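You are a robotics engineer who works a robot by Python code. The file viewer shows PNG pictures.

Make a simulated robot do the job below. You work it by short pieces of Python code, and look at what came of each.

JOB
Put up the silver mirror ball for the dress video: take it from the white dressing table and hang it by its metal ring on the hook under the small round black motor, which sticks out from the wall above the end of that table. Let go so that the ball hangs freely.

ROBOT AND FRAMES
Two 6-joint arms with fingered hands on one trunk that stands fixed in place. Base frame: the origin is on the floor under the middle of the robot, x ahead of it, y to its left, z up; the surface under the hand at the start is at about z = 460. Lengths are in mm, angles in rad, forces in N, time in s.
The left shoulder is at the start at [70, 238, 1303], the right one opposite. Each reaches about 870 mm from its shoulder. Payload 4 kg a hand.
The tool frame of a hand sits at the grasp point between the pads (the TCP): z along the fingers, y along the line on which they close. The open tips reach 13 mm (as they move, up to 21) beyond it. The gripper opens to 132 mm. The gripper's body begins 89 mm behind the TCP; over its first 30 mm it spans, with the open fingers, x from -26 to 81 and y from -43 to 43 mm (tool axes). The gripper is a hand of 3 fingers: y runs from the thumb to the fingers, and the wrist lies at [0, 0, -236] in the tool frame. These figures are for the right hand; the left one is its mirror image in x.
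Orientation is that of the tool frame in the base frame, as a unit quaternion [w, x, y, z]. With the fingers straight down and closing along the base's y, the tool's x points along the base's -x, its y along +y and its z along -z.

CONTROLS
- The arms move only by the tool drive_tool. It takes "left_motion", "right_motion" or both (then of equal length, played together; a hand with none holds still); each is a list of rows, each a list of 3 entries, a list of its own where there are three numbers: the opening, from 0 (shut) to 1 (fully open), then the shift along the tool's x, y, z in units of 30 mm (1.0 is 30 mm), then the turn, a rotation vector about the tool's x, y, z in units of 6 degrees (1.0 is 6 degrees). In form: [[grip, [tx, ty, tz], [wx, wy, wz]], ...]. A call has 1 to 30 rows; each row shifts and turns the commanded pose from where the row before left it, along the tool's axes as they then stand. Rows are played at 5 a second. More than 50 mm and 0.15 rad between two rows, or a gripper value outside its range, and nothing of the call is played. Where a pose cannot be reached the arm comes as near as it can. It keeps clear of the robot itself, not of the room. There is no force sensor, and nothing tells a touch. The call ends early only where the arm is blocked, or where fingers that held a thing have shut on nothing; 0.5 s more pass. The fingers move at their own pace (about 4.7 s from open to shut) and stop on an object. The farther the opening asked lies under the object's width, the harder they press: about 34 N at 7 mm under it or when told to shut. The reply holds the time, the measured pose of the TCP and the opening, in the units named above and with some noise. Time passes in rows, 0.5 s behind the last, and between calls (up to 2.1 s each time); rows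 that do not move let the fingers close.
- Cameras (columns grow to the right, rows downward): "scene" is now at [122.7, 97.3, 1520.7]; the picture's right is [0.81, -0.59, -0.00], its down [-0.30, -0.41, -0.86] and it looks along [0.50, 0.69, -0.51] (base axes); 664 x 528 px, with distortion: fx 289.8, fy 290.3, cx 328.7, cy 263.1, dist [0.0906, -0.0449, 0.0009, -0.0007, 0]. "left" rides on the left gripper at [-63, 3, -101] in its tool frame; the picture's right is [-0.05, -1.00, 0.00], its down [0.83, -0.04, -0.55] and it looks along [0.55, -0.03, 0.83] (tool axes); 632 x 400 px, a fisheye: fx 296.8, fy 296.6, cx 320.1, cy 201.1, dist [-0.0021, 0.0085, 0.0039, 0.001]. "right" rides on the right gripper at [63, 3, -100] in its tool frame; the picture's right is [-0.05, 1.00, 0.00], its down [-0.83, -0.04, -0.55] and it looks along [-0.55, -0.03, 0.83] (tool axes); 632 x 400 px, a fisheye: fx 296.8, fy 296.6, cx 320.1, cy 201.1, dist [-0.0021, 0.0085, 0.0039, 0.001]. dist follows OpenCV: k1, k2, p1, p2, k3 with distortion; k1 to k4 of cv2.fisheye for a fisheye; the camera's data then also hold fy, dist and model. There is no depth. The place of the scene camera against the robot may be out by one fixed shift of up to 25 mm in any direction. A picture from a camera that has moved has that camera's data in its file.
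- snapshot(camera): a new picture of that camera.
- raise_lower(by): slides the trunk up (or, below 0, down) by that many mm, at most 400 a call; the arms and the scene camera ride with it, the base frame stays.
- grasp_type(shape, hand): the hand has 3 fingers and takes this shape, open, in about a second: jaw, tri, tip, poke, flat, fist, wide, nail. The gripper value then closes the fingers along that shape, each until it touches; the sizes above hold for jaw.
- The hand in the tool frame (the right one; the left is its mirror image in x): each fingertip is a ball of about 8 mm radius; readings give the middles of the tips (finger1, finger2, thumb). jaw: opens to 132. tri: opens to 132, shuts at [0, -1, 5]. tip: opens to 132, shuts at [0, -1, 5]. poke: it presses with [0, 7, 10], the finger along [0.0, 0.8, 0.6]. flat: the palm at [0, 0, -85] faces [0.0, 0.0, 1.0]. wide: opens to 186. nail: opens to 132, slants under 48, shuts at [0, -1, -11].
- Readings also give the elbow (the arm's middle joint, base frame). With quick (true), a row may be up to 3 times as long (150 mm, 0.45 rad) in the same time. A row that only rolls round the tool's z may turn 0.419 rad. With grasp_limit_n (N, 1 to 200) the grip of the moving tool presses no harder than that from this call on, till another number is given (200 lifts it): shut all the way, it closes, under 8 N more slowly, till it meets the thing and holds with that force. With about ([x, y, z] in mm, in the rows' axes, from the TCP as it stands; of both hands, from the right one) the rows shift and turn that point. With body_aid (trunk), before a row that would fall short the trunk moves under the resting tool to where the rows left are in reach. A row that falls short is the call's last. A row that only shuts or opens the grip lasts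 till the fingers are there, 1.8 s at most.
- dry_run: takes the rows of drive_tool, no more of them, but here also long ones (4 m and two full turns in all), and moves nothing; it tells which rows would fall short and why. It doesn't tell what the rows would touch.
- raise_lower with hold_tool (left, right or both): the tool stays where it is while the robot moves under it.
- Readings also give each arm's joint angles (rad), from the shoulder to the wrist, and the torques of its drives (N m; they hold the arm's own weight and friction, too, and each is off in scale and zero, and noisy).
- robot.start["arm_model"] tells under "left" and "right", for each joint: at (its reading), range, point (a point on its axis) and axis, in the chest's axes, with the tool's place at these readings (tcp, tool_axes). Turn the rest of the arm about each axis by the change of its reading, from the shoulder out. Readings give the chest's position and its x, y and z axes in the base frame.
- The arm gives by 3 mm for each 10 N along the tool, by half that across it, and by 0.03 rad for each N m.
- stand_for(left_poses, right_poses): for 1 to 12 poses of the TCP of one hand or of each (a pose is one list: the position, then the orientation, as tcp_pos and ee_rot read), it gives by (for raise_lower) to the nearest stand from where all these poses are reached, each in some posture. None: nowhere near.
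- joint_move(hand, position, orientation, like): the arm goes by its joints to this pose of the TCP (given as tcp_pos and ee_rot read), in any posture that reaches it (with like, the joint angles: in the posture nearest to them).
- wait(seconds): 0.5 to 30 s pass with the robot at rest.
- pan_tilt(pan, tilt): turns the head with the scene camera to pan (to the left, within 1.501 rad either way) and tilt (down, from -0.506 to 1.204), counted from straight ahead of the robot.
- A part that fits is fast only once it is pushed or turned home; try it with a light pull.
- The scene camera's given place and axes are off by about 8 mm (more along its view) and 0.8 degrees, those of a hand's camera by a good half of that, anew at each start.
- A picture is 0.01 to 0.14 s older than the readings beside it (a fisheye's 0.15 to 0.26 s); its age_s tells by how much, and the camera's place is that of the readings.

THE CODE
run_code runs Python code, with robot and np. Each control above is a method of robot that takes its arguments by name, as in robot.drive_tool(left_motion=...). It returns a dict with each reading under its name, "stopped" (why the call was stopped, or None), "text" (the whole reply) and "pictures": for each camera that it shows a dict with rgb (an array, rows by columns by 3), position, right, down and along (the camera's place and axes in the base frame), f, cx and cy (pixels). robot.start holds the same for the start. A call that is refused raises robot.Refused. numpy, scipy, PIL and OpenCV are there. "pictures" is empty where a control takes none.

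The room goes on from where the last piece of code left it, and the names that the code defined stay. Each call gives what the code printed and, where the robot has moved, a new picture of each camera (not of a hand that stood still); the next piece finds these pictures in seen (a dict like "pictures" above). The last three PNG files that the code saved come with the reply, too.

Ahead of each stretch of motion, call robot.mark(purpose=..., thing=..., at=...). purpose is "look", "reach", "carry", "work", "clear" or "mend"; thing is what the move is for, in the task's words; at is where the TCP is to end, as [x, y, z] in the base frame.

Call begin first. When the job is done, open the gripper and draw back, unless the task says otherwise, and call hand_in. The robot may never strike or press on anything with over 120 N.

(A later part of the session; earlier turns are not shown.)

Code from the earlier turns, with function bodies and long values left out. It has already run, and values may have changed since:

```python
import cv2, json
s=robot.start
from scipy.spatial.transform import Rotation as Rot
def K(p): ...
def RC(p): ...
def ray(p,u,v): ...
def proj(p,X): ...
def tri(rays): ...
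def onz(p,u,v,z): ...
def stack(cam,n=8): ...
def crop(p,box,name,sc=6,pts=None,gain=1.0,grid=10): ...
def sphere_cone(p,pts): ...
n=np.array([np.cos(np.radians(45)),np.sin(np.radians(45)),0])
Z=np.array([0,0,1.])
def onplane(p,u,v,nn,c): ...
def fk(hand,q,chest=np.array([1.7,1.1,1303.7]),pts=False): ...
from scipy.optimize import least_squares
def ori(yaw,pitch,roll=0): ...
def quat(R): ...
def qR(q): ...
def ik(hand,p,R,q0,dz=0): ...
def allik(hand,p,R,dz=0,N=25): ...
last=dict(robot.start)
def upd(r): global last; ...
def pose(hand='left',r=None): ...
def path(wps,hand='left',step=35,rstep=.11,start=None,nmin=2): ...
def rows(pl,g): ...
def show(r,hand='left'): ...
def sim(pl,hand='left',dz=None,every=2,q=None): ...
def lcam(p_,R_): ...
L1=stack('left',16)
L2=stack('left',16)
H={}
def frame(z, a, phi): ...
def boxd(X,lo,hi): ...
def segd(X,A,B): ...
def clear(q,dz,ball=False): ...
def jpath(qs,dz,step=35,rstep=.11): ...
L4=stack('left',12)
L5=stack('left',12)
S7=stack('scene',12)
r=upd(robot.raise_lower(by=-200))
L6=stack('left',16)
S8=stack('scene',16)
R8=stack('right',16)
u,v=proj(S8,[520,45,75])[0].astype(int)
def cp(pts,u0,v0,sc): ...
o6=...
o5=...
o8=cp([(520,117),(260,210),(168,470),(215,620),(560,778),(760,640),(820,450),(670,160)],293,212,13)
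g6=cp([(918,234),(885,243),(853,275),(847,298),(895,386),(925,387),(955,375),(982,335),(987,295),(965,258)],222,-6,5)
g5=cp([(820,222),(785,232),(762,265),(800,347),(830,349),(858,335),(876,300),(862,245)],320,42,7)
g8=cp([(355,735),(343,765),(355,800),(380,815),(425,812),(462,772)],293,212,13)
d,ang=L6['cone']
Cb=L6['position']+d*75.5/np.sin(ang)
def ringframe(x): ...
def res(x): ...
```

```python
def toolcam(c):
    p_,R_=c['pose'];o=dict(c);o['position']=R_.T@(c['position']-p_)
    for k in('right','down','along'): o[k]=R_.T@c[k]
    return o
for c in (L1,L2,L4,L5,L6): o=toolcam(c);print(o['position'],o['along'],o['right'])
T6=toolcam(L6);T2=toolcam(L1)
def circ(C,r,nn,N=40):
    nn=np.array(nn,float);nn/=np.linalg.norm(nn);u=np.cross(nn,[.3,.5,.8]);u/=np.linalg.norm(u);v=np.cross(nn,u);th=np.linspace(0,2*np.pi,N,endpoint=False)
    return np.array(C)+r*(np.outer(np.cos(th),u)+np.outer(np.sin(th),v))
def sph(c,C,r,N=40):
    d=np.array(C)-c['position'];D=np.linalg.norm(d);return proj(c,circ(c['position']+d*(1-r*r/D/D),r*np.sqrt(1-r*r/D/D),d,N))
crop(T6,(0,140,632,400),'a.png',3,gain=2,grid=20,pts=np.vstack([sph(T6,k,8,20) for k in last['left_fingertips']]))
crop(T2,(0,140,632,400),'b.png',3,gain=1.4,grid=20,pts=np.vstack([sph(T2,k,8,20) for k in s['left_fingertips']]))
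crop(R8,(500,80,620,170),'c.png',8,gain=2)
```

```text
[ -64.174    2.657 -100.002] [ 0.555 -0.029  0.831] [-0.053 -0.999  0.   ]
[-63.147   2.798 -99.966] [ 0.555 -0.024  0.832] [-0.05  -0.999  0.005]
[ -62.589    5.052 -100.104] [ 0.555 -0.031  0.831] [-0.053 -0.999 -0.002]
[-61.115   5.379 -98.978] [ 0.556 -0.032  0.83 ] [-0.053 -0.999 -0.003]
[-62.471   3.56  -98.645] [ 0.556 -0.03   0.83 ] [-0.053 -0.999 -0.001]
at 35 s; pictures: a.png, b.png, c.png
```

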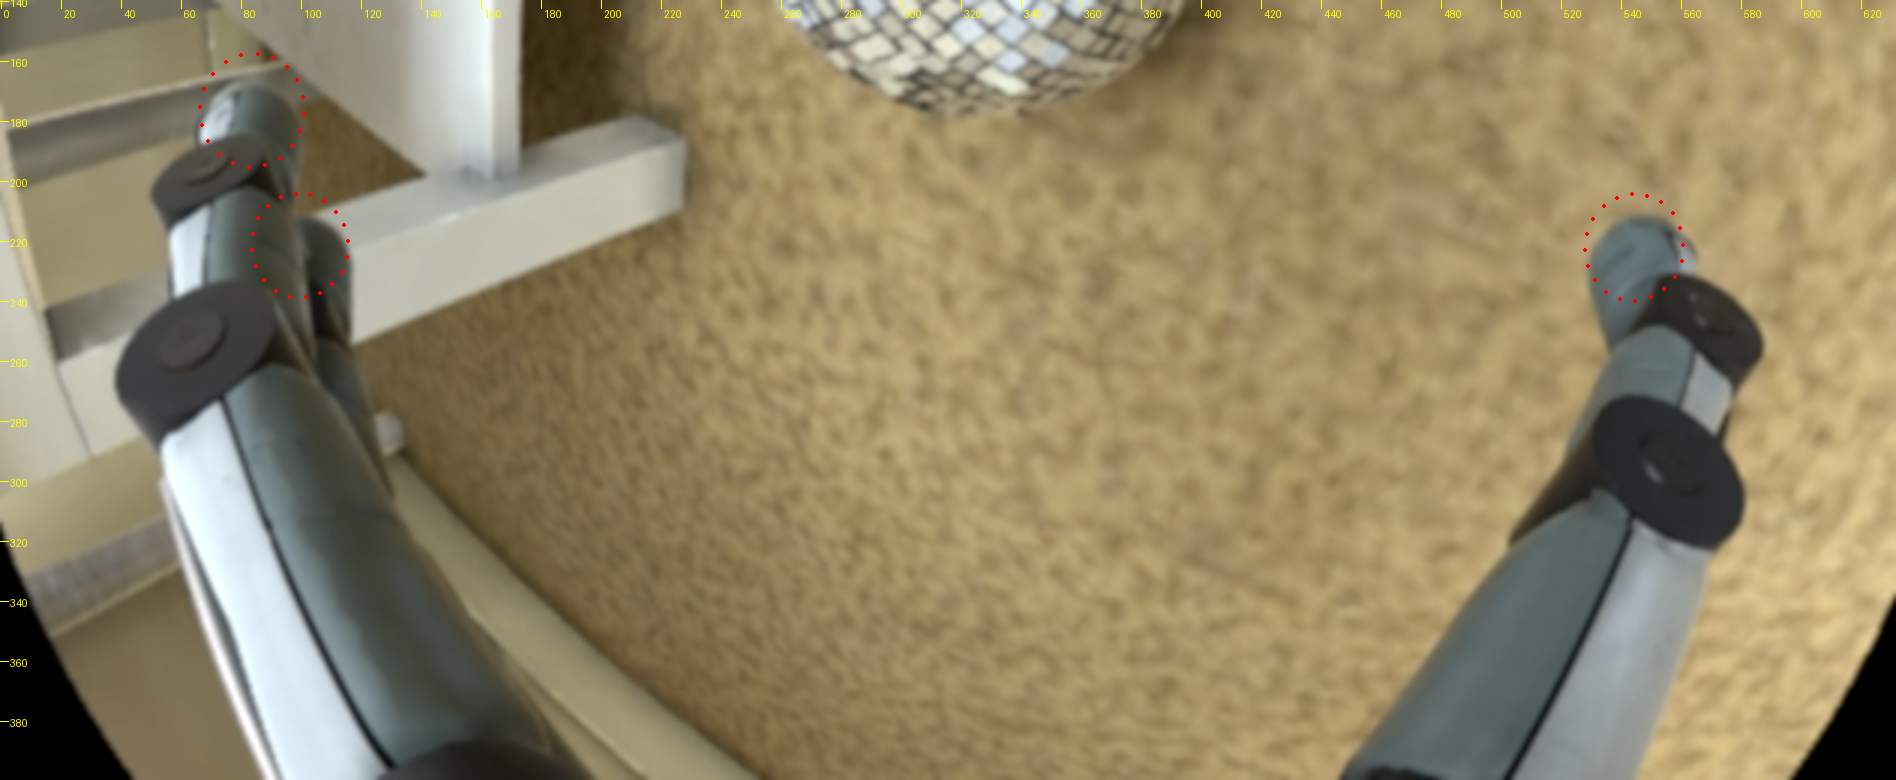

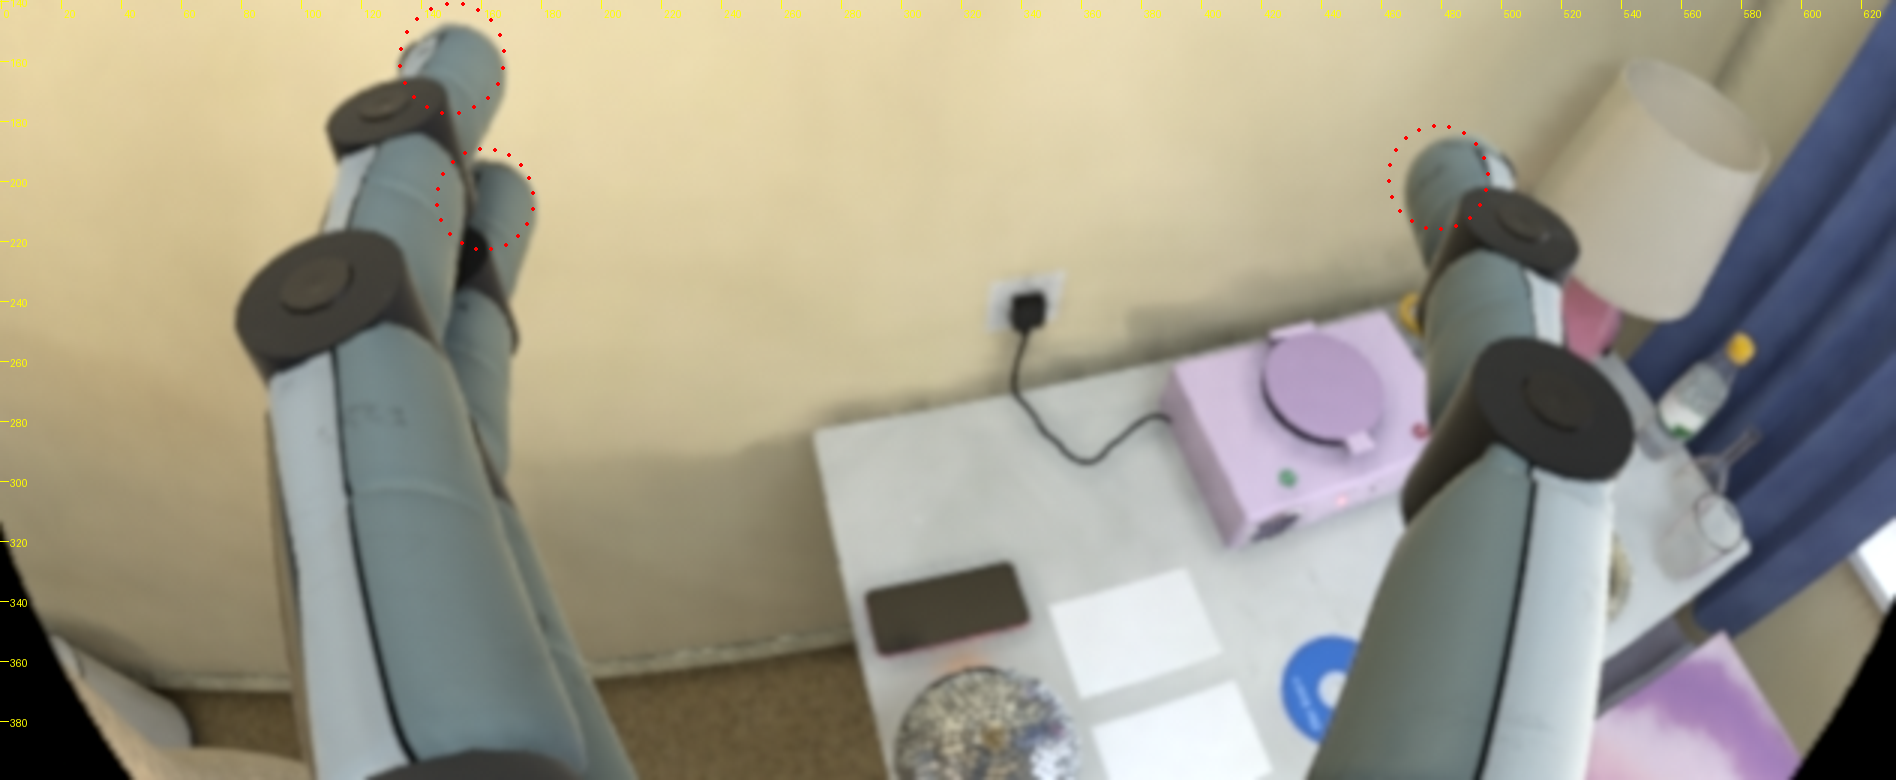

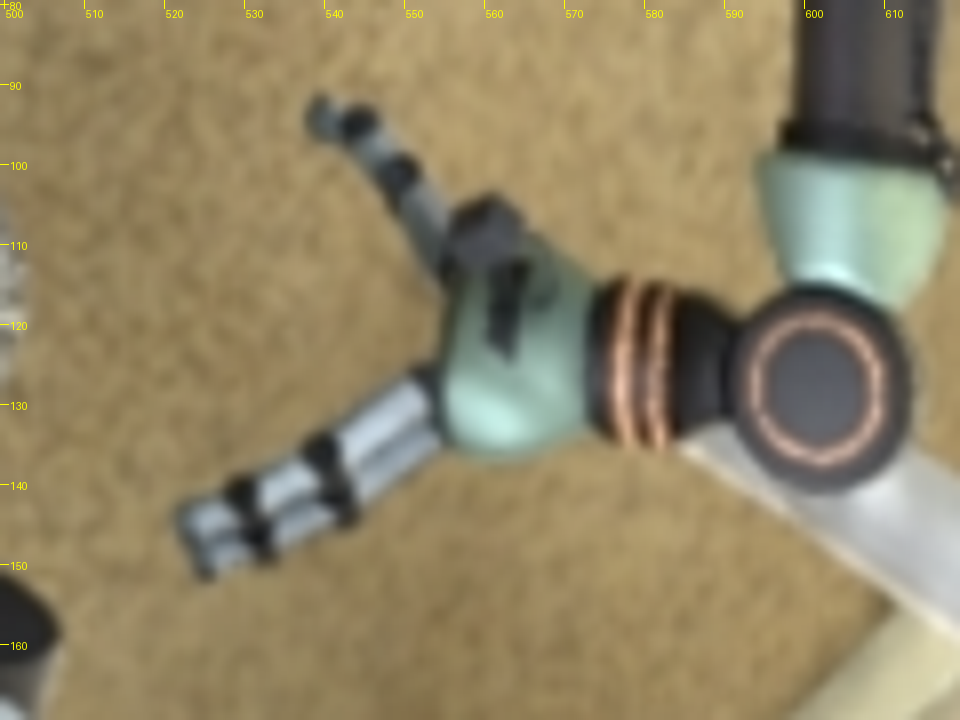

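```python
TC0=dict(T6);TC0['position']=np.array([-63,3,-100.5]);
Ts=[toolcam(c) for c in (L1,L2,L4,L5,L6)]
Rm=Rot.from_matrix([RC(o) for o in Ts]).mean().as_matrix()
def setR(c,R): c['right'],c['down'],c['along']=R[:,0],R[:,1],R[:,2];return c
setR(TC0,Rm)
def adj(c,x):
    o=dict(c);R=RC(c);o['position']=c['position']+R@x[:3];return setR(o,R@Rot.from_rotvec(np.radians(x[3:6])).as_matrix())
tipsX=np.array(last['left_fingertips']+s['left_fingertips']);tipsU=np.array([(83,187.5),(100,230),(546.5,229.5),(151,166.5),(162,209.5),(484.5,203)])
f=least_squares(lambda x:np.r_[(proj(adj(TC0,x),tipsX)-tipsU).ravel()/1.2,x[:3]/3,x[3:]/.3],np.zeros(6));print(f.x,f.fun);xl=f.x
TC=adj(TC0,xl);print(TC['position'])
ex=np.array([1.,0,0])
for nm,q,xx in [('wide f DIP',(69,195.5),-22),('wide f PIP',(64,252.5),-23),('wide t DIP',(569,243.5),-10),('wide t PIP',(557,293.5),-11),('jaw f DIP',(127.5,175),-22),('jaw f PIP',(105,234),-23),('jaw t DIP',(507,213),-10),('jaw t PIP',(518.5,271.5),-11)]:
    print(nm,onplane(TC,*q,ex,xx))
d,ang=sphere_cone(TC,o6);Ct=TC['position']+d*75.2/np.sin(ang);p_,R_=pose();print(Ct,p_+R_@Ct)
```

```text
[-1.191 -4.208  2.305 -0.085 -0.05   0.236] [ 0.826 -1.751  0.486 -0.099 -0.307 -0.471 -0.948 -1.018 -0.236  2.607  0.112  0.702 -0.397 -1.403  0.768 -0.284 -0.165  0.788]
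[-65.148   4.304 -96.243]
wide f DIP [-22.     84.083 -34.429]
wide f PIP [-23.     63.417 -59.764]
wide t DIP [-10.    -91.708 -35.954]
wide t PIP [-11.    -66.388 -58.29 ]
jaw f DIP [-22.     66.638 -20.796]
jaw f PIP [-23.     54.731 -51.535]
jaw t DIP [-10.    -70.332 -17.192]
jaw t PIP [-11.    -56.336 -48.304]
[  6.928  -6.643 184.279] [526.618  49.344  74.119]
at 35 s; pictures: none, as the robot has not moved
```

```python
Cb=np.array([526.6,49.8,75.]);a,N,_=ringframe([172.1,10.8,0]);w=np.cross(a,N)
def graspR(tilt,pit,phi):
    tl,pt=np.radians([tilt,pit]);return frame((N*np.cos(tl)+w*np.sin(tl))*np.cos(pt)-a*np.sin(pt),a,phi)
Mh=np.c_[Z,n,np.cross(Z,n)]@np.c_[a,N,w].T
for tilt,pit in [(15,10),(20,10),(25,10),(30,10),(20,18),(25,18),(25,3)]:
    Rg=graspR(tilt,pit,-50);g=Cb-15*Rg[:,2]
    pl=path([(g-90*Rg[:,2],Rg),(g,Rg)],step=22,rstep=.08)
    q,e,el=ik('left',g,Rg,last['left_joint angles'],-600)
    print(tilt,pit,Rg[:,2],q.round(2),round(e,1),clear(q,-600));print('    ',robot.dry_run(left_motion=rows(pl,1))['text'].replace('\n',' | '))
    Rh=Mh@Rg;ph=np.array([603,730,1400.])-15*Rh[:,2]
    for dz in (100,190): q,e,el=ik('left',ph,Rh,[.42,.84,0,1.47,-.53,-1,-2.56],dz);print('     hang',dz,q.round(2),round(e,1),proj(TC,Rg.T@(Cb+89.5*a-g)))
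```

```text
15 10 [-0.043 -0.251 -0.967] [ 0.53 -0.22  0.    0.69  0.07 -1.24 -0.7 ] 0.0 {'table': 264, 'leg': 228, 'bed': 62, 'base': 127, 'form': 388}
     left hand would fall short: row 5, 6, 7, 8, 9, 10, 11 (row 5: the arm would meet the robot's body; short by 8.0 mm and 0.035 rad; another posture of the arm reaches the last pose; with body_aid the robot looks for a place from which the rows are in reach) | left fingertips at the last pose, as now bent (base frame): [[593.0, -21.0, 118.0], [610.0, -5.0, 113.0], [458.0, 127.0, 88.0]]
     hang 100 [ 0.63  0.92  0.    1.57 -0.19 -1.26 -3.  ] 6.3 [[515.266  81.828]]
     hang 190 [ 0.46  0.89  0.    1.55 -0.27 -1.18 -2.85] 0.0 [[515.266  81.828]]
20 10 [-0.049 -0.333 -0.942] [ 0.53 -0.18  0.    0.67  0.2  -1.24 -0.75] 0.0 {'table': 259, 'leg': 210, 'bed': 64, 'base': 126, 'form': 388}
     every row is in reach | left fingertips at the last pose, as now bent (base frame): [[595.0, -16.0, 122.0], [611.0, 0.0, 116.0], [457.0, 127.0, 82.0]]
     hang 100 [ 0.7   0.82  0.    1.52 -0.34 -1.29 -3.  ] 9.1 [[515.266  81.828]]
     hang 190 [ 0.54  0.79  0.    1.49 -0.4  -1.23 -2.87] 0.0 [[515.266  81.828]]
25 10 [-0.054 -0.413 -0.909] [ 0.55 -0.14  0.    0.63  0.33 -1.22 -0.8 ] 0.0 {'table': 253, 'leg': 193, 'bed': 67, 'base': 127, 'form': 388}
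     every row is in reach | left fingertips at the last pose, as now bent (base frame): [[596.0, -10.0, 127.0], [612.0, 6.0, 119.0], [456.0, 127.0, 77.0]]
     hang 100 [ 0.78  0.73  0.    1.44 -0.5  -1.32 -3.  ] 9.3 [[515.266  81.828]]
     hang 190 [ 0.61  0.71  0.    1.43 -0.53 -1.27 -2.87] 0.0 [[515.266  81.828]]
30 10 [-0.057 -0.489 -0.87 ] [ 0.57 -0.11  0.    0.56  0.45 -1.2  -0.86] 0.0 {'table': 246, 'leg': 175, 'bed': 70, 'base': 130, 'form': 388}
     every row is in reach | left fingertips at the last pose, as now bent (base frame): [[598.0, -4.0, 131.0], [613.0, 11.0, 122.0], [455.0, 126.0, 71.0]]
     hang 100 [ 0.86  0.64  0.    1.35 -0.65 -1.35 -3.  ] 6.3 [[515.266  81.828]]
     hang 190 [ 0.68  0.64  0.    1.35 -0.65 -1.3  -2.86] 0.0 [[515.266  81.828]]
20 18 [ 0.09  -0.341 -0.936] [ 0.36 -0.2   0.    0.93  0.17 -1.19 -0.74] 0.0 {'table': 280, 'leg': 216, 'bed': 70, 'base': 89, 'form': 388}
     left hand would fall short: row 5, 6, 7, 8, 9, 10 (row 5: the arm would meet the robot's body; short by 6.0 mm and 0.017 rad; the last pose is in reach with the trunk moved by 50.0 mm; with body_aid the robot looks for a place from which the rows are in reach) | left fingertips at the last pose, as now bent (base frame): [[590.0, -12.0, 131.0], [607.0, 5.0, 127.0], [453.0, 124.0, 72.0]]
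     hang 100 [ 0.73  0.86  0.    1.53 -0.21 -1.37 -3.  ] 24.1 [[528.328  94.479]]
     hang 190 [ 0.62  0.8   0.    1.47 -0.26 -1.33 -2.98] 0.0 [[528.328  94.479]]
25 18 [ 0.085 -0.418 -0.905] [ 0.37 -0.16  0.    0.91  0.3  -1.18 -0.78] 0.0 {'table': 279, 'leg': 197, 'bed': 73, 'base': 87, 'form': 388}
     every row is in reach | left fingertips at the last pose, as now bent (base frame): [[592.0, -6.0, 136.0], [608.0, 11.0, 130.0], [452.0, 122.0, 67.0]]
     hang 100 [ 0.83  0.74  0.    1.43 -0.4  -1.4  -3.  ] 24.0 [[528.328  94.479]]
     hang 190 [ 0.69  0.72  0.    1.4  -0.39 -1.36 -2.97] 0.0 [[528.328  94.479]]
25 3 [-0.175 -0.402 -0.899] [ 0.79 -0.14  0.    0.19  0.37 -1.13 -0.85] 6.8 {'table': 208, 'leg': 188, 'bed': 66, 'base': 185, 'form': 388}
     left hand would fall short: row 11, 12 (row 11: the arm is stretched; short by 15.0 mm and 0.0 rad; the last pose is in reach with the trunk moved by -100.0 mm; with body_aid the robot looks for a place from which the rows are in reach) | left fingertips at the last pose, as now bent (base frame): [[598.0, -14.0, 119.0], [614.0, 1.0, 110.0], [460.0, 130.0, 85.0]]
     hang 100 [ 0.73  0.72  0.    1.45 -0.59 -1.25 -2.97] 0.0 [[502.562  74.201]]
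     hang 190 [ 0.55  0.7   0.    1.42 -0.67 -1.19 -2.77] 0.0 [[502.562  74.201]]
at 35 s; pictures: scene
```

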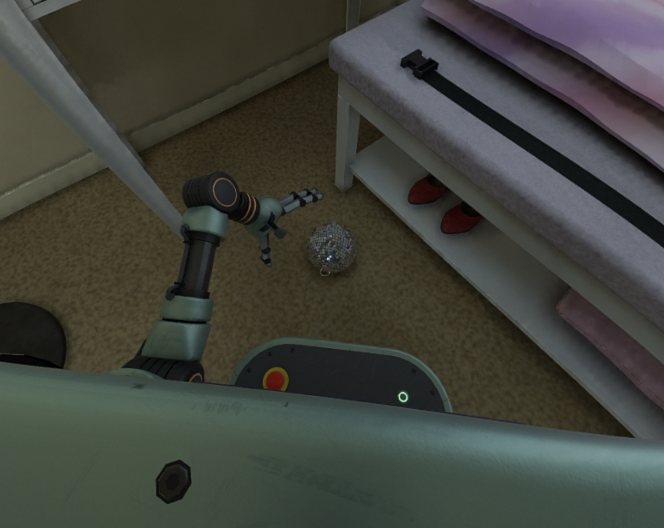

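```python
Rg=graspR(22,10,-47);g=Cb-15*Rg[:,2]
pl=path([(g-110*Rg[:,2],Rg),(g-60*Rg[:,2],Rg)],step=22,rstep=.08)
print(robot.dry_run(left_motion=rows(pl+[(g,Rg)],1))['text'])
robot.mark(purpose='mend',thing='silver mirror ball',at=g.tolist())
r=upd(robot.drive_tool(left_motion=rows(pl,1)));show(r)
L7=stack('left',12);L7['pose']=pose()
def handcam(c):
    p_,R_=c['pose'];o=dict(c);o['position']=p_+R_@TC['position'];return setR(o,R_@RC(TC))
c=handcam(L7);p_,R_=pose();print(R_.T@(Cb-p_),Rot.from_matrix(R_.T@Rg).as_rotvec())
crop(c,(150,0,520,300),'a.png',3,gain=1.6,grid=20,pts=np.vstack([sph(c,Cb,75.2),proj(c,circ(Cb+89.5*a,13,N,16))]))
```

```text
every row is in reach
left fingertips at the last pose, as now bent (base frame): [[591.0, -17.0, 126.0], [608.0, -2.0, 119.0], [460.0, 130.0, 78.0]]
stopped None | t 36.7
  tcp_pos [532.2, 77.5, 142.9]
  ee_rot [0.164, 0.913, 0.362, -0.09]
  width 184.5
  fingertips [[-11.6, 100.6, -11.6], [12.1, 101.2, -11.9], [-0.3, -100.8, -14.9]]
  joint angles [0.442, -0.145, 0.0, 1.014, 0.248, -1.485, -0.777]
  joint torques [13.18, -2.74, 0.87, 5.57, 0.2, 0.22, -0.11]
  elbow [233.5, 193.4, 429.6]
  chest [0.8, -0.6, 703.9] [-149.0, 791.0]
[-2.312 -0.837 73.505] [ 0.003 -0.005  0.001]
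at 37 s; pictures: scene, left, a.png
```

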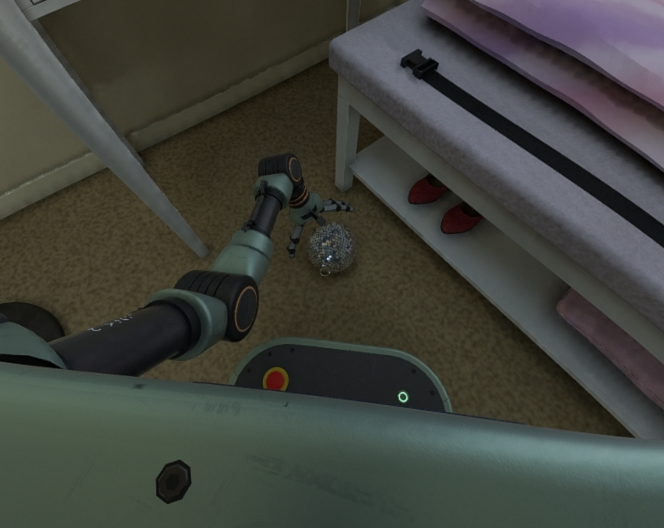

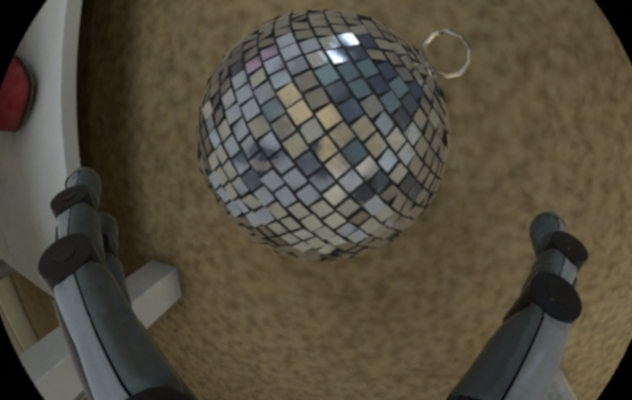

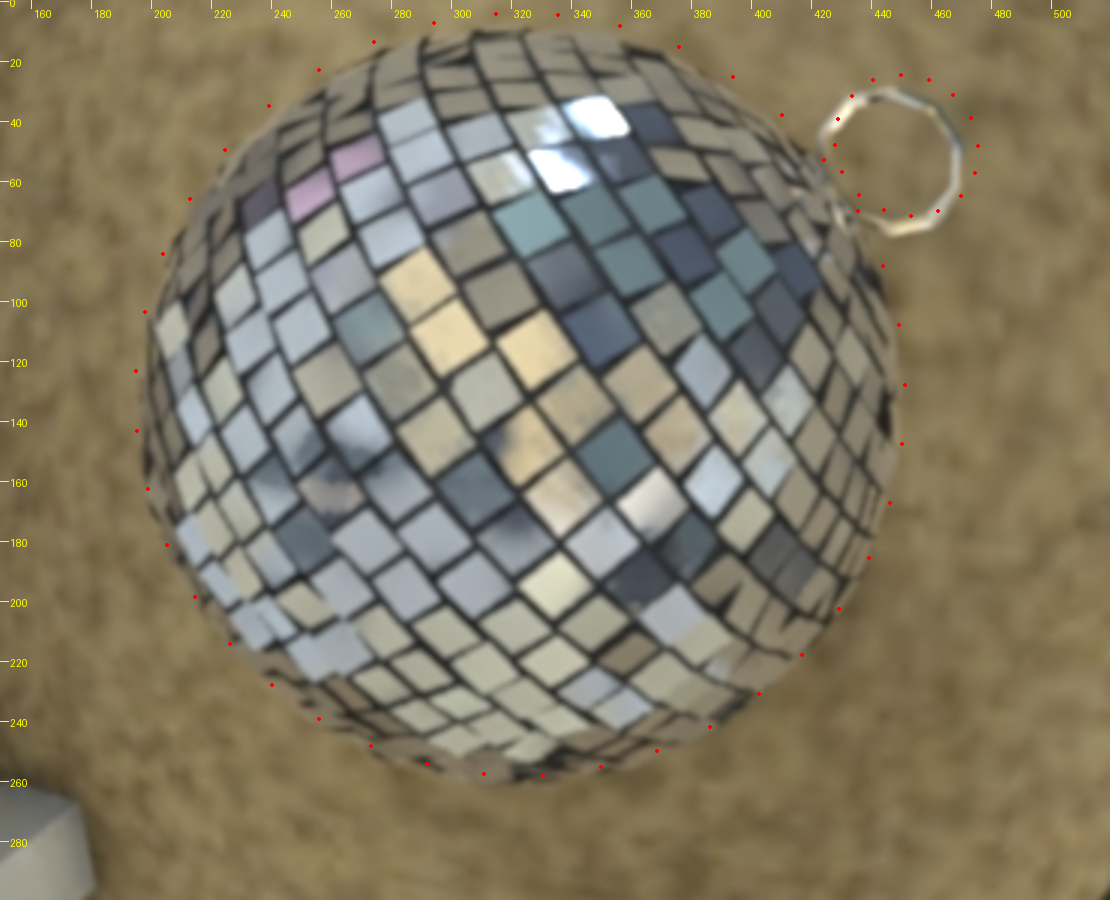

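```python
o7=cp([(520,30),(430,37),(310,90),(215,180),(155,300),(140,420),(155,520),(235,645),(360,750),(510,783),(600,770),(740,712),(850,580),(895,440),(890,300),(760,110),(660,52)],150,0,3)
g7=cp([(890,94),(856,100),(825,138),(895,231),(930,221),(953,188),(956,150),(932,111)],150,0,3)
for rr in (75,76,77):
    out=[]
    for c,o in ((L5,o5),(L6,o6),(L7,o7)):
        h=handcam(c);d,ang=sphere_cone(h,o);out.append(h['position']+d*rr/np.sin(ang))
    print(rr,out)
d,ang=sphere_cone(TC,o7);Ct=TC['position']+d*75.3/np.sin(ang);print(Ct)
p_,R_=pose();g=p_+R_@(Ct-[0,0,15]);print(g)
assert np.linalg.norm(Ct-[0,0,75])<7
pl=path([(g,R_)],step=15)
r=upd(robot.drive_tool(left_motion=rows(pl,1)));show(r)
L8=stack('left',4);L8['pose']=pose()
assert r['stopped'] is None
r=upd(robot.drive_tool(left_motion=[[0,[0,0,0],[0,0,0]]],grasp_limit_n=22));show(r)
crop(L8,(0,0,632,400),'a.png',2,gain=1.5,grid=50,pts=sph(TC,[0,0,15],75.3))
L9=stack('left',4);L9['pose']=pose()
crop(L9,(0,0,632,400),'b.png',2,gain=1.5,grid=50,pts=sph(TC,[0,0,15],75.3))
```

```text
75 [array([527.587,  44.552,  74.909]), array([526.326,  49.571,  74.795]), array([528.297,  50.941,  73.572])]
76 [array([529.062,  43.354,  68.861]), array([527.785,  48.434,  71.414]), array([528.774,  50.706,  71.194])]
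77 [array([530.536,  42.155,  62.814]), array([529.244,  47.298,  68.032]), array([529.25 ,  50.472,  68.817])]
[ 0.299 -0.8   75.022]
[529.124  56.342  86.808]
stopped None | t 38.3
  tcp_pos [529.8, 56.6, 88.0]
  ee_rot [0.164, 0.913, 0.362, -0.09]
  width 184.5
  fingertips [[-11.6, 100.6, -11.6], [12.1, 101.2, -11.9], [-0.3, -100.8, -14.9]]
  joint angles [0.534, -0.161, 0.0, 0.672, 0.253, -1.236, -0.819]
  joint torques [14.49, -3.12, 0.74, 4.62, 0.3, 0.19, -0.12]
  elbow [254.1, 188.3, 447.3]
  chest [0.8, -0.6, 703.8] [-149.0, 791.0]
stopped None | t 40.6
  tcp_pos [529.1, 57.7, 88.6]
  ee_rot [0.165, 0.913, 0.362, -0.089]
  width 140.4
  fingertips [[-12.1, 77.9, 3.6], [11.9, 77.8, 1.9], [0.3, -80.3, 0.9]]
  joint angles [0.529, -0.162, 0.0, 0.684, 0.253, -1.241, -0.817]
  joint torques [12.15, -1.9, 0.7, 4.05, -0.13, -0.03, -0.04]
  elbow [255.3, 185.1, 446.7]
  chest [0.6, -0.6, 703.9] [-149.0, 791.0]
at 41 s; pictures: scene, left, a.png, b.png
```

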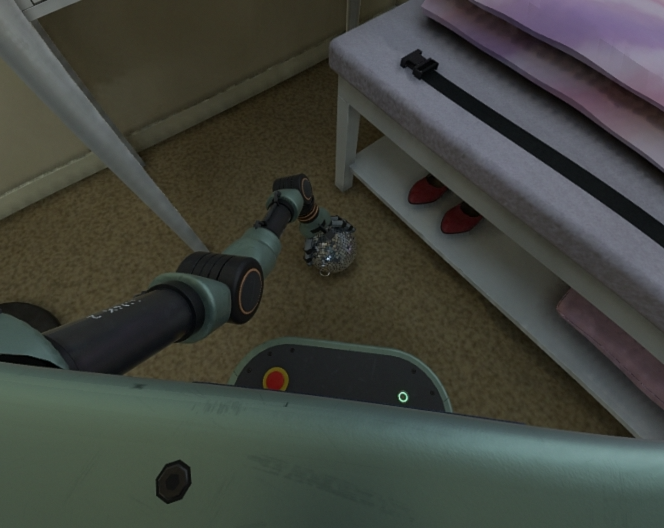

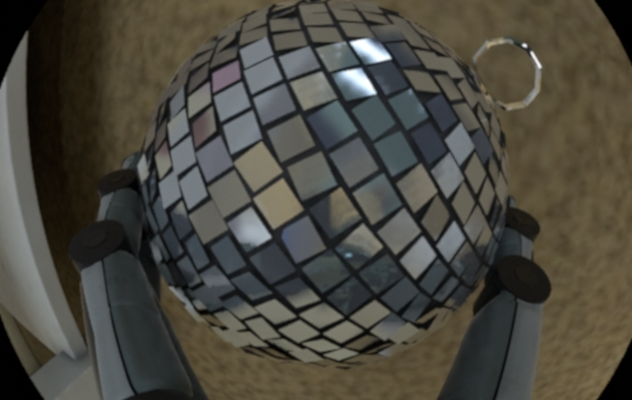

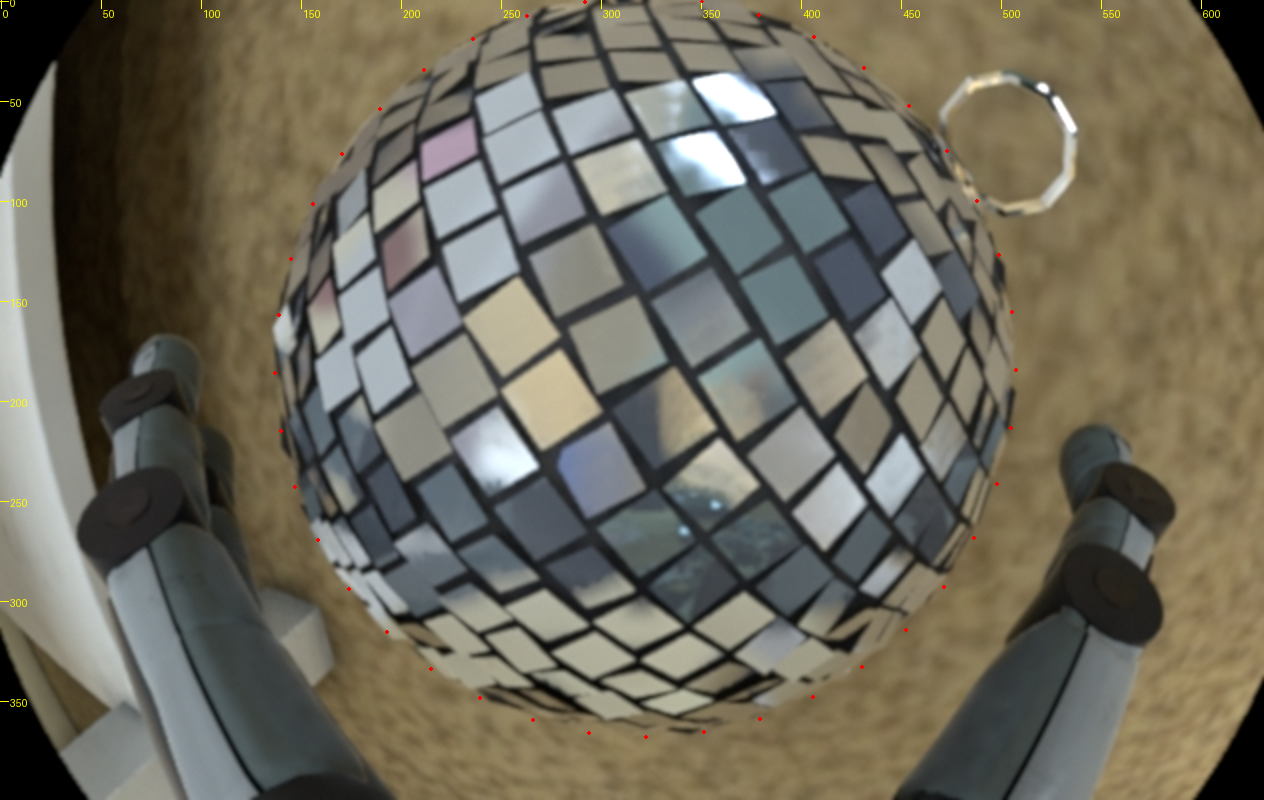

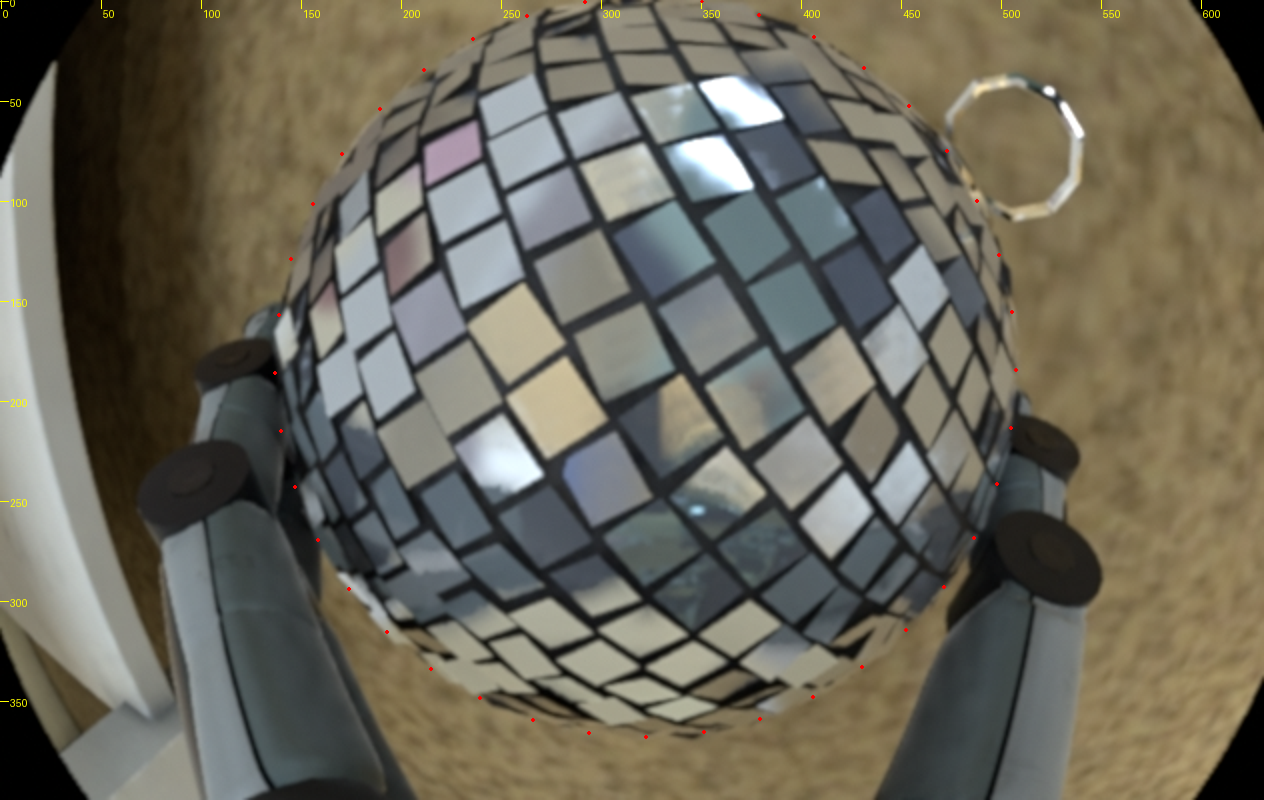

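```python
p_,R_=pose();tgt=p_+[-12,22,45]
robot.mark(purpose='mend',thing='silver mirror ball',at=tgt.tolist())
r=upd(robot.drive_tool(left_motion=rows(path([(p_+[0,3,12],R_),(tgt,R_)],step=10),0)));show(r)
L10=stack('left',4);L10['pose']=pose()
def slip(A,B):
    ga,gb=[cv2.cvtColor(np.asarray(c['rgb']).astype('uint8'),cv2.COLOR_RGB2GRAY) for c in (A,B)]
    e=[cv2.GaussianBlur((cv2.morphologyEx(np.log(x.astype('float32')+8),cv2.MORPH_BLACKHAT,np.ones((9,9)))>.3).astype('float32'),(0,0),1.5) for x in (ga,gb)]
    return [np.round(cv2.phaseCorrelate(e[0][v-40:v+40,u-40:u+40].copy(),e[1][v-40:v+40,u-40:u+40].copy(),cv2.createHanningWindow((80,80),cv2.CV_32F))[0],1).tolist() for u,v in ((320,180),(420,130),(220,180),(320,290))]
print(slip(L9,L10))
```

```text
stopped None | t 42.4
  tcp_pos [517.0, 79.3, 132.4]
  ee_rot [0.164, 0.913, 0.363, -0.091]
  width 139.6
  fingertips [[-12.1, 77.9, 3.6], [11.9, 77.8, 1.9], [0.3, -80.3, 0.9]]
  joint angles [0.389, -0.145, 0.0, 1.056, 0.243, -1.477, -0.784]
  joint torques [14.57, -2.67, 0.71, 5.61, 0.52, 0.14, -0.06]
  elbow [216.6, 191.0, 423.1]
  chest [0.9, -0.6, 703.8] [-149.0, 791.0]
[[1.3, -2.6], [1.1, -1.7], [2.9, -1.8], [1.1, -2.9]]
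at 42 s; pictures: scene, left
```

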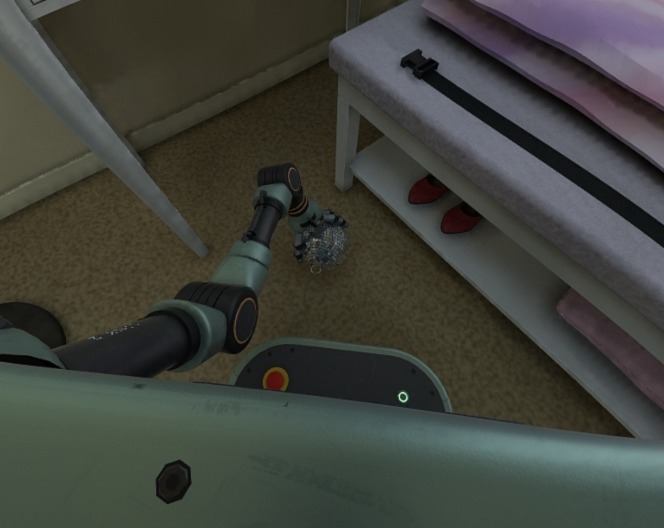

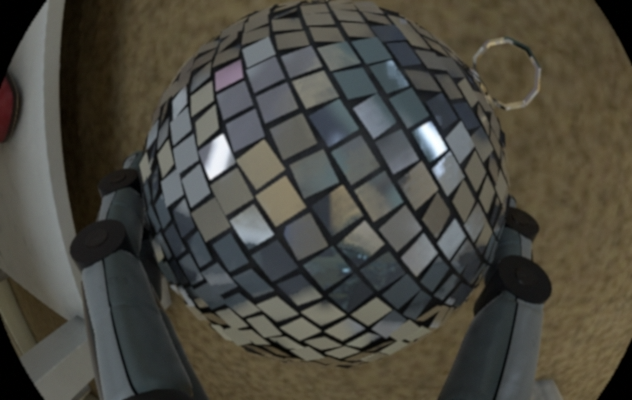

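```python
qc=np.array(last['left_joint angles']);qcar=np.array([-.1,.08,0,2.25,.8,-1.0,-1.5])
pl,Q=jpath([qc,qcar],-600,step=30,rstep=.09)
for (p_,R_),q in list(zip(pl,Q))[::2]+[(pl[-1],Q[-1])]: print(p_.round(),R_[:,2].round(2),q.round(2),clear(q,-600,True))
print(len(pl),robot.dry_run(left_motion=rows(pl,0))['text'])
for dz in (-500,-400,-300,-200,0,190): print(dz,clear(qcar,dz,True))
Rh=Mh@Rg;ph=np.array([603,730,1405.])-15*Rh[:,2]-90*n
qh,e,el=ik('left',ph,Rh,[.42,.84,0,1.47,-.53,-1,-2.56],185);print(qh,e)
pl2,Q2=jpath([qcar,qh],185)
for (p_,R_),q in list(zip(pl2,Q2))[::2]: print(p_.round(),R_[:,2].round(2),q.round(2),clear(q,185,True))
```

```text
[517.  80. 135.] [-0.04 -0.37 -0.93] [ 0.39 -0.14  0.    1.06  0.24 -1.48 -0.78] {'table': 223, 'leg': 185, 'bed': 91, 'base': 104, 'form': 388}
[531.  84. 147.] [ 0.04 -0.39 -0.92] [ 0.35 -0.13  0.    1.14  0.28 -1.44 -0.83] {'table': 213, 'leg': 175, 'bed': 87, 'base': 99, 'form': 388}
[550.  92. 172.] [ 0.18 -0.43 -0.89] [ 0.3  -0.1   0.    1.28  0.35 -1.39 -0.92] {'table': 197, 'leg': 161, 'bed': 86, 'base': 93, 'form': 388}
[565. 100. 203.] [ 0.31 -0.46 -0.83] [ 0.24 -0.08  0.    1.42  0.41 -1.33 -1.  ] {'table': 181, 'leg': 146, 'bed': 80, 'base': 85, 'form': 388}
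[575. 107. 239.] [ 0.43 -0.48 -0.77] [ 0.18 -0.05  0.    1.56  0.48 -1.28 -1.08] {'table': 166, 'leg': 135, 'bed': 78, 'base': 80, 'form': 388}
[579. 112. 279.] [ 0.53 -0.5  -0.68] [ 0.13 -0.02  0.    1.69  0.54 -1.22 -1.17] {'table': 154, 'leg': 128, 'bed': 79, 'base': 75, 'form': 388}
[578. 116. 322.] [ 0.62 -0.52 -0.59] [ 0.07  0.    0.    1.83  0.6  -1.17 -1.25] {'table': 144, 'leg': 127, 'bed': 83, 'base': 72, 'form': 387}
[569. 117. 369.] [ 0.69 -0.54 -0.48] [ 0.02  0.03  0.    1.96  0.67 -1.11 -1.33] {'table': 139, 'leg': 131, 'bed': 89, 'base': 70, 'form': 384}
[554. 115. 418.] [ 0.74 -0.56 -0.37] [-0.04  0.05  0.    2.1   0.73 -1.06 -1.41] {'table': 128, 'leg': 140, 'bed': 99, 'base': 70, 'form': 381}
[535. 112. 464.] [ 0.76 -0.59 -0.27] [-0.09  0.07  0.    2.22  0.79 -1.01 -1.48] {'table': 105, 'leg': 154, 'bed': 110, 'base': 72, 'form': 378}
[530. 110. 474.] [ 0.77 -0.59 -0.24] [-0.1   0.08  0.    2.25  0.8  -1.   -1.5 ] {'table': 101, 'leg': 157, 'bed': 113, 'base': 72, 'form': 378}
20 every row is in reach
left fingertips at the last pose, as now bent (base frame): [[500.0, 46.0, 508.0], [513.0, 55.0, 526.0], [562.0, 164.0, 423.0]]
-500 {'table': 55, 'leg': 157, 'bed': 138, 'base': 170, 'form': 370}
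-400 {'table': 51, 'leg': 170, 'bed': 195, 'base': 270, 'form': 362}
-300 {'table': 53, 'leg': 217, 'bed': 270, 'base': 369, 'form': 362}
-200 {'table': 84, 'leg': 257, 'bed': 355, 'base': 469, 'form': 362}
0 {'table': 252, 'leg': 398, 'bed': 538, 'base': 669, 'form': 362}
190 {'table': 428, 'leg': 562, 'bed': 719, 'base': 858, 'form': 362}
[ 0.325  0.902  0.     1.875 -0.343 -1.543 -2.838] 1.3412614730615108e-12
[ 530.  110. 1259.] [ 0.77 -0.59 -0.24] [-0.1   0.08  0.    2.25  0.8  -1.   -1.5 ] {'table': 423, 'leg': 557, 'bed': 714, 'base': 853, 'form': 362}
[ 537.  124. 1246.] [ 0.77 -0.56 -0.3 ] [-0.08  0.11  0.    2.23  0.75 -1.02 -1.56] {'table': 407, 'leg': 540, 'bed': 703, 'base': 855, 'form': 351}
[ 548.  150. 1228.] [ 0.78 -0.49 -0.39] [-0.05  0.17  0.    2.21  0.67 -1.06 -1.65] {'table': 382, 'leg': 513, 'bed': 689, 'base': 859, 'form': 332}
[ 558.  181. 1213.] [ 0.79 -0.4  -0.47] [-0.02  0.23  0.    2.18  0.59 -1.1  -1.75] {'table': 361, 'leg': 487, 'bed': 679, 'base': 865, 'form': 313}
[ 569.  217. 1202.] [ 0.79 -0.3  -0.53] [ 0.01  0.29  0.    2.15  0.51 -1.14 -1.84] {'table': 346, 'leg': 464, 'bed': 675, 'base': 872, 'form': 294}
[ 578.  257. 1196.] [ 0.79 -0.18 -0.58] [ 0.04  0.35  0.    2.13  0.43 -1.18 -1.94] {'table': 337, 'leg': 446, 'bed': 677, 'base': 881, 'form': 276}
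[ 586.  301. 1196.] [ 0.79 -0.05 -0.61] [ 0.07  0.41  0.    2.1   0.34 -1.22 -2.04] {'table': 336, 'leg': 435, 'bed': 687, 'base': 892, 'form': 258}
[ 592.  347. 1203.] [ 0.78  0.08 -0.62] [ 0.1   0.47  0.    2.07  0.26 -1.26 -2.14] {'table': 342, 'leg': 432, 'bed': 705, 'base': 905, 'form': 240}
[ 595.  396. 1215.] [ 0.76  0.23 -0.61] [ 0.13  0.53  0.    2.04  0.17 -1.3  -2.24] {'table': 355, 'leg': 440, 'bed': 732, 'base': 919, 'form': 223}
[ 595.  445. 1235.] [ 0.73  0.37 -0.58] [ 0.17  0.6   0.    2.01  0.08 -1.34 -2.34] {'table': 374, 'leg': 457, 'bed': 768, 'base': 935, 'form': 206}
[ 591.  495. 1261.] [ 0.68  0.51 -0.52] [ 0.2   0.66  0.    1.99 -0.01 -1.38 -2.44] {'table': 401, 'leg': 483, 'bed': 813, 'base': 953, 'form': 190}
[ 582.  543. 1294.] [ 0.62  0.64 -0.45] [ 0.23  0.73  0.    1.96 -0.1  -1.43 -2.55] {'table': 434, 'leg': 520, 'bed': 865, 'base': 971, 'form': 174}
[ 568.  589. 1334.] [ 0.55  0.76 -0.35] [ 0.27  0.79  0.    1.93 -0.19 -1.47 -2.66] {'table': 473, 'leg': 568, 'bed': 923, 'base': 992, 'form': 159}
[ 548.  630. 1379.] [ 0.45  0.86 -0.24] [ 0.3   0.86  0.    1.89 -0.29 -1.52 -2.77] {'table': 519, 'leg': 619, 'bed': 986, 'base': 1013, 'form': 145}
[ 534.  653. 1408.] [ 0.38  0.91 -0.17] [ 0.32  0.9   0.    1.88 -0.34 -1.54 -2.84] {'table': 550, 'leg': 652, 'bed': 1025, 'base': 1027, 'form': 136}
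at 42 s; pictures: scene
```

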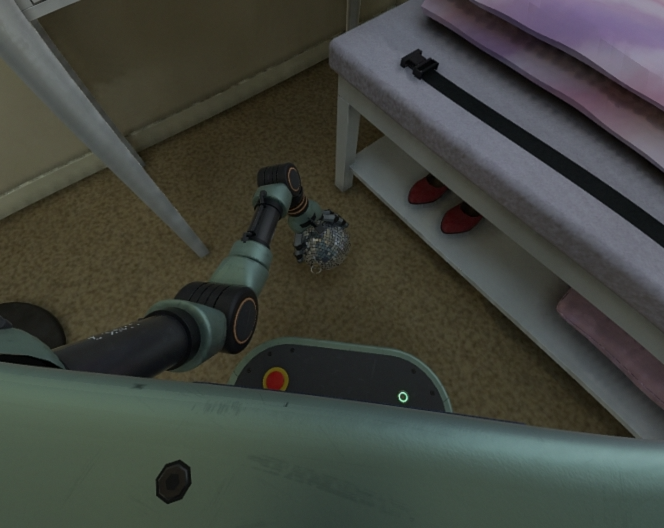

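```python
robot.mark(purpose='carry',thing='silver mirror ball',at=pl[-1][0].tolist())
r=upd(robot.drive_tool(left_motion=rows(pl,0)));show(r)
L11=stack('left',4);L11['pose']=pose();print(slip(L10,L11))
```

```text
stopped None | t 46.5
  tcp_pos [531.1, 107.5, 470.9]
  ee_rot [0.374, 0.791, 0.003, 0.484]
  width 139.3
  fingertips [[-12.1, 77.9, 3.6], [11.9, 77.8, 1.9], [0.3, -80.3, 0.9]]
  joint angles [-0.094, 0.068, 0.0, 2.25, 0.784, -1.016, -1.499]
  joint torques [8.02, 0.51, 0.76, 6.4, 0.77, 1.26, -0.03]
  elbow [68.9, 260.5, 382.2]
  chest [0.4, -0.4, 703.8] [-149.0, 791.0]
[[-0.0, 4.3], [0.8, 3.3], [-0.2, 3.1], [0.1, 2.8]]
at 46 s; pictures: scene, left
```

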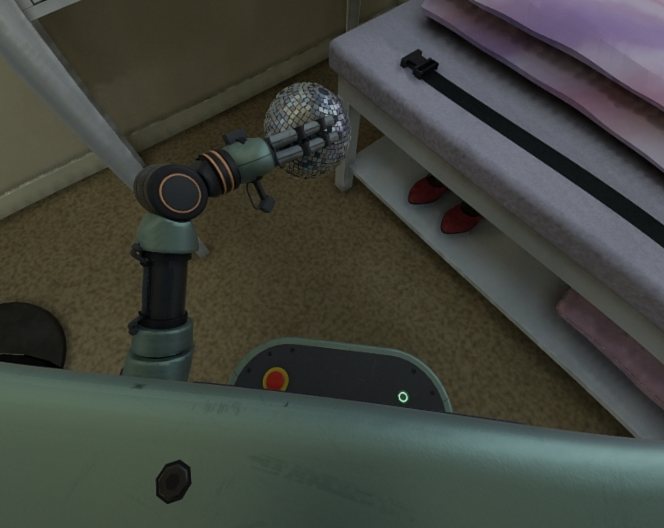

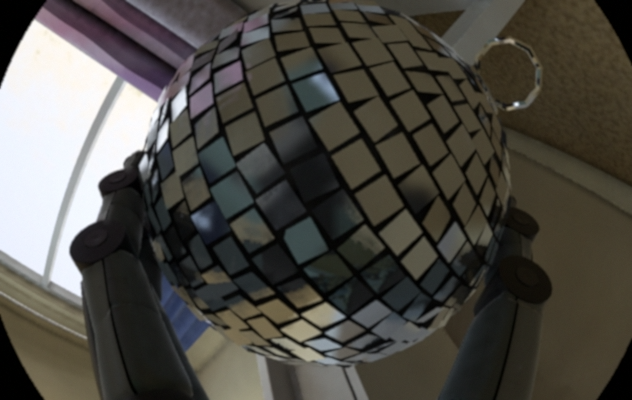

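```python
robot.mark(purpose='carry',thing='silver mirror ball',at=[531,108,871])
r=upd(robot.raise_lower(by=400));show(r)
L12=stack('left',4);L12['pose']=pose();print(slip(L11,L12))
robot.mark(purpose='look',thing='room above the right arm',at=last['left_tcp_pos'])
r=upd(robot.pan_tilt(pan=-0.9,tilt=-0.5))
```

```text
stopped None | t 52.0
  tcp_pos [532.6, 108.1, 870.3]
  ee_rot [0.378, 0.789, 0.004, 0.484]
  width 139.3
  fingertips [[-12.1, 77.9, 3.6], [11.9, 77.8, 1.9], [0.3, -80.3, 0.9]]
  joint angles [-0.098, 0.075, 0.0, 2.244, 0.799, -1.0, -1.504]
  joint torques [7.05, -0.21, 0.65, 6.85, 0.56, 1.17, -0.1]
  elbow [69.2, 262.9, 780.4]
  chest [2.4, -0.8, 1103.2] [-549.0, 391.0]
[[-0.8, 0.1], [-0.7, -0.2], [-0.9, 0.1], [-0.7, 0.5]]
at 54 s; pictures: scene, right, left
```

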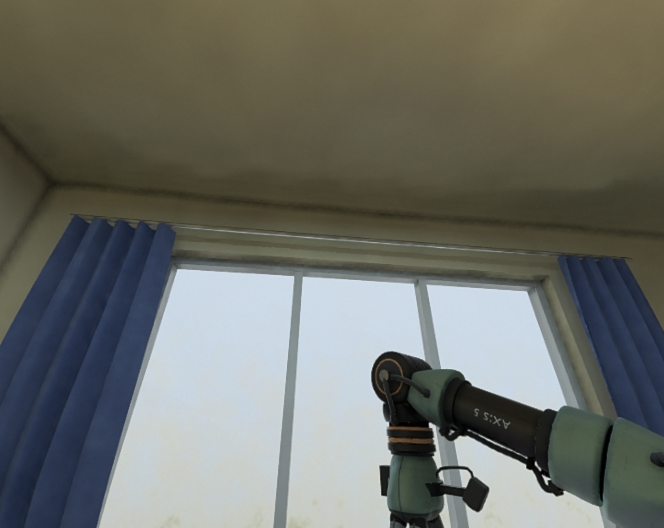

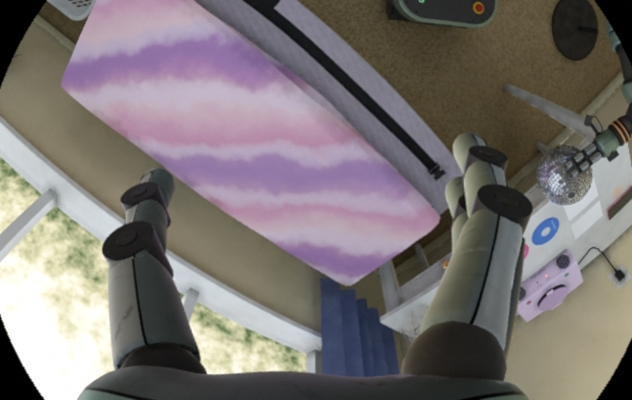

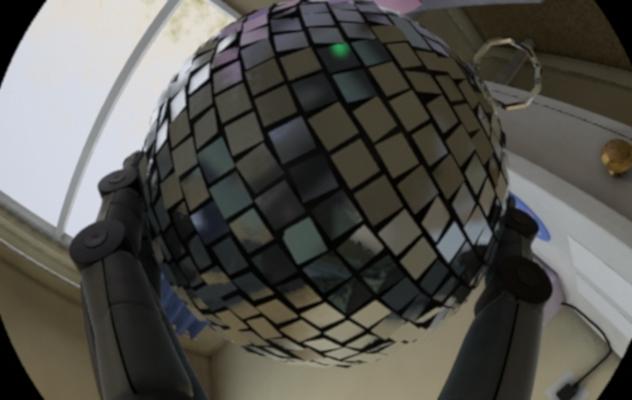

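```python
robot.mark(purpose='carry',thing='silver mirror ball',at=[532,108,1250])
r=upd(robot.pan_tilt(pan=0.92,tilt=0.45))
r=upd(robot.raise_lower(by=380));show(r)
L13=stack('left',10);L13['pose']=pose();print(slip(L12,L13));S9=stack('scene',16);S9['pose']=pose()
crop(L13,(455,20,565,130),'a.png',9,gain=1.4)
crop(L8,(455,20,565,130),'b.png',9,gain=1.4)
HP=np.array(list(H.values()))
u,v=proj(S9,H['tip'])[0].astype(int);crop(S9,(u-25,v-35,u+25,v+15),'c.png',18,gain=1.2,grid=5,pts=proj(S9,HP))
```

```text
stopped None | t 61.5
  tcp_pos [532.7, 108.0, 1248.6]
  ee_rot [0.377, 0.79, 0.004, 0.483]
  width 139.3
  fingertips [[-12.1, 77.9, 3.6], [11.9, 77.8, 1.9], [0.3, -80.3, 0.9]]
  joint angles [-0.096, 0.073, 0.0, 2.248, 0.794, -1.007, -1.501]
  joint torques [7.95, -0.11, 0.84, 6.81, 0.61, 1.18, 0.01]
  elbow [70.3, 260.1, 1162.3]
  chest [2.3, -0.5, 1482.1] [-929.0, 11.0]
[[-0.1, -0.1], [-0.0, -0.0], [0.0, -0.1], [0.1, -0.1]]
at 61 s; pictures: scene, right, left, a.png, b.png, c.png
```

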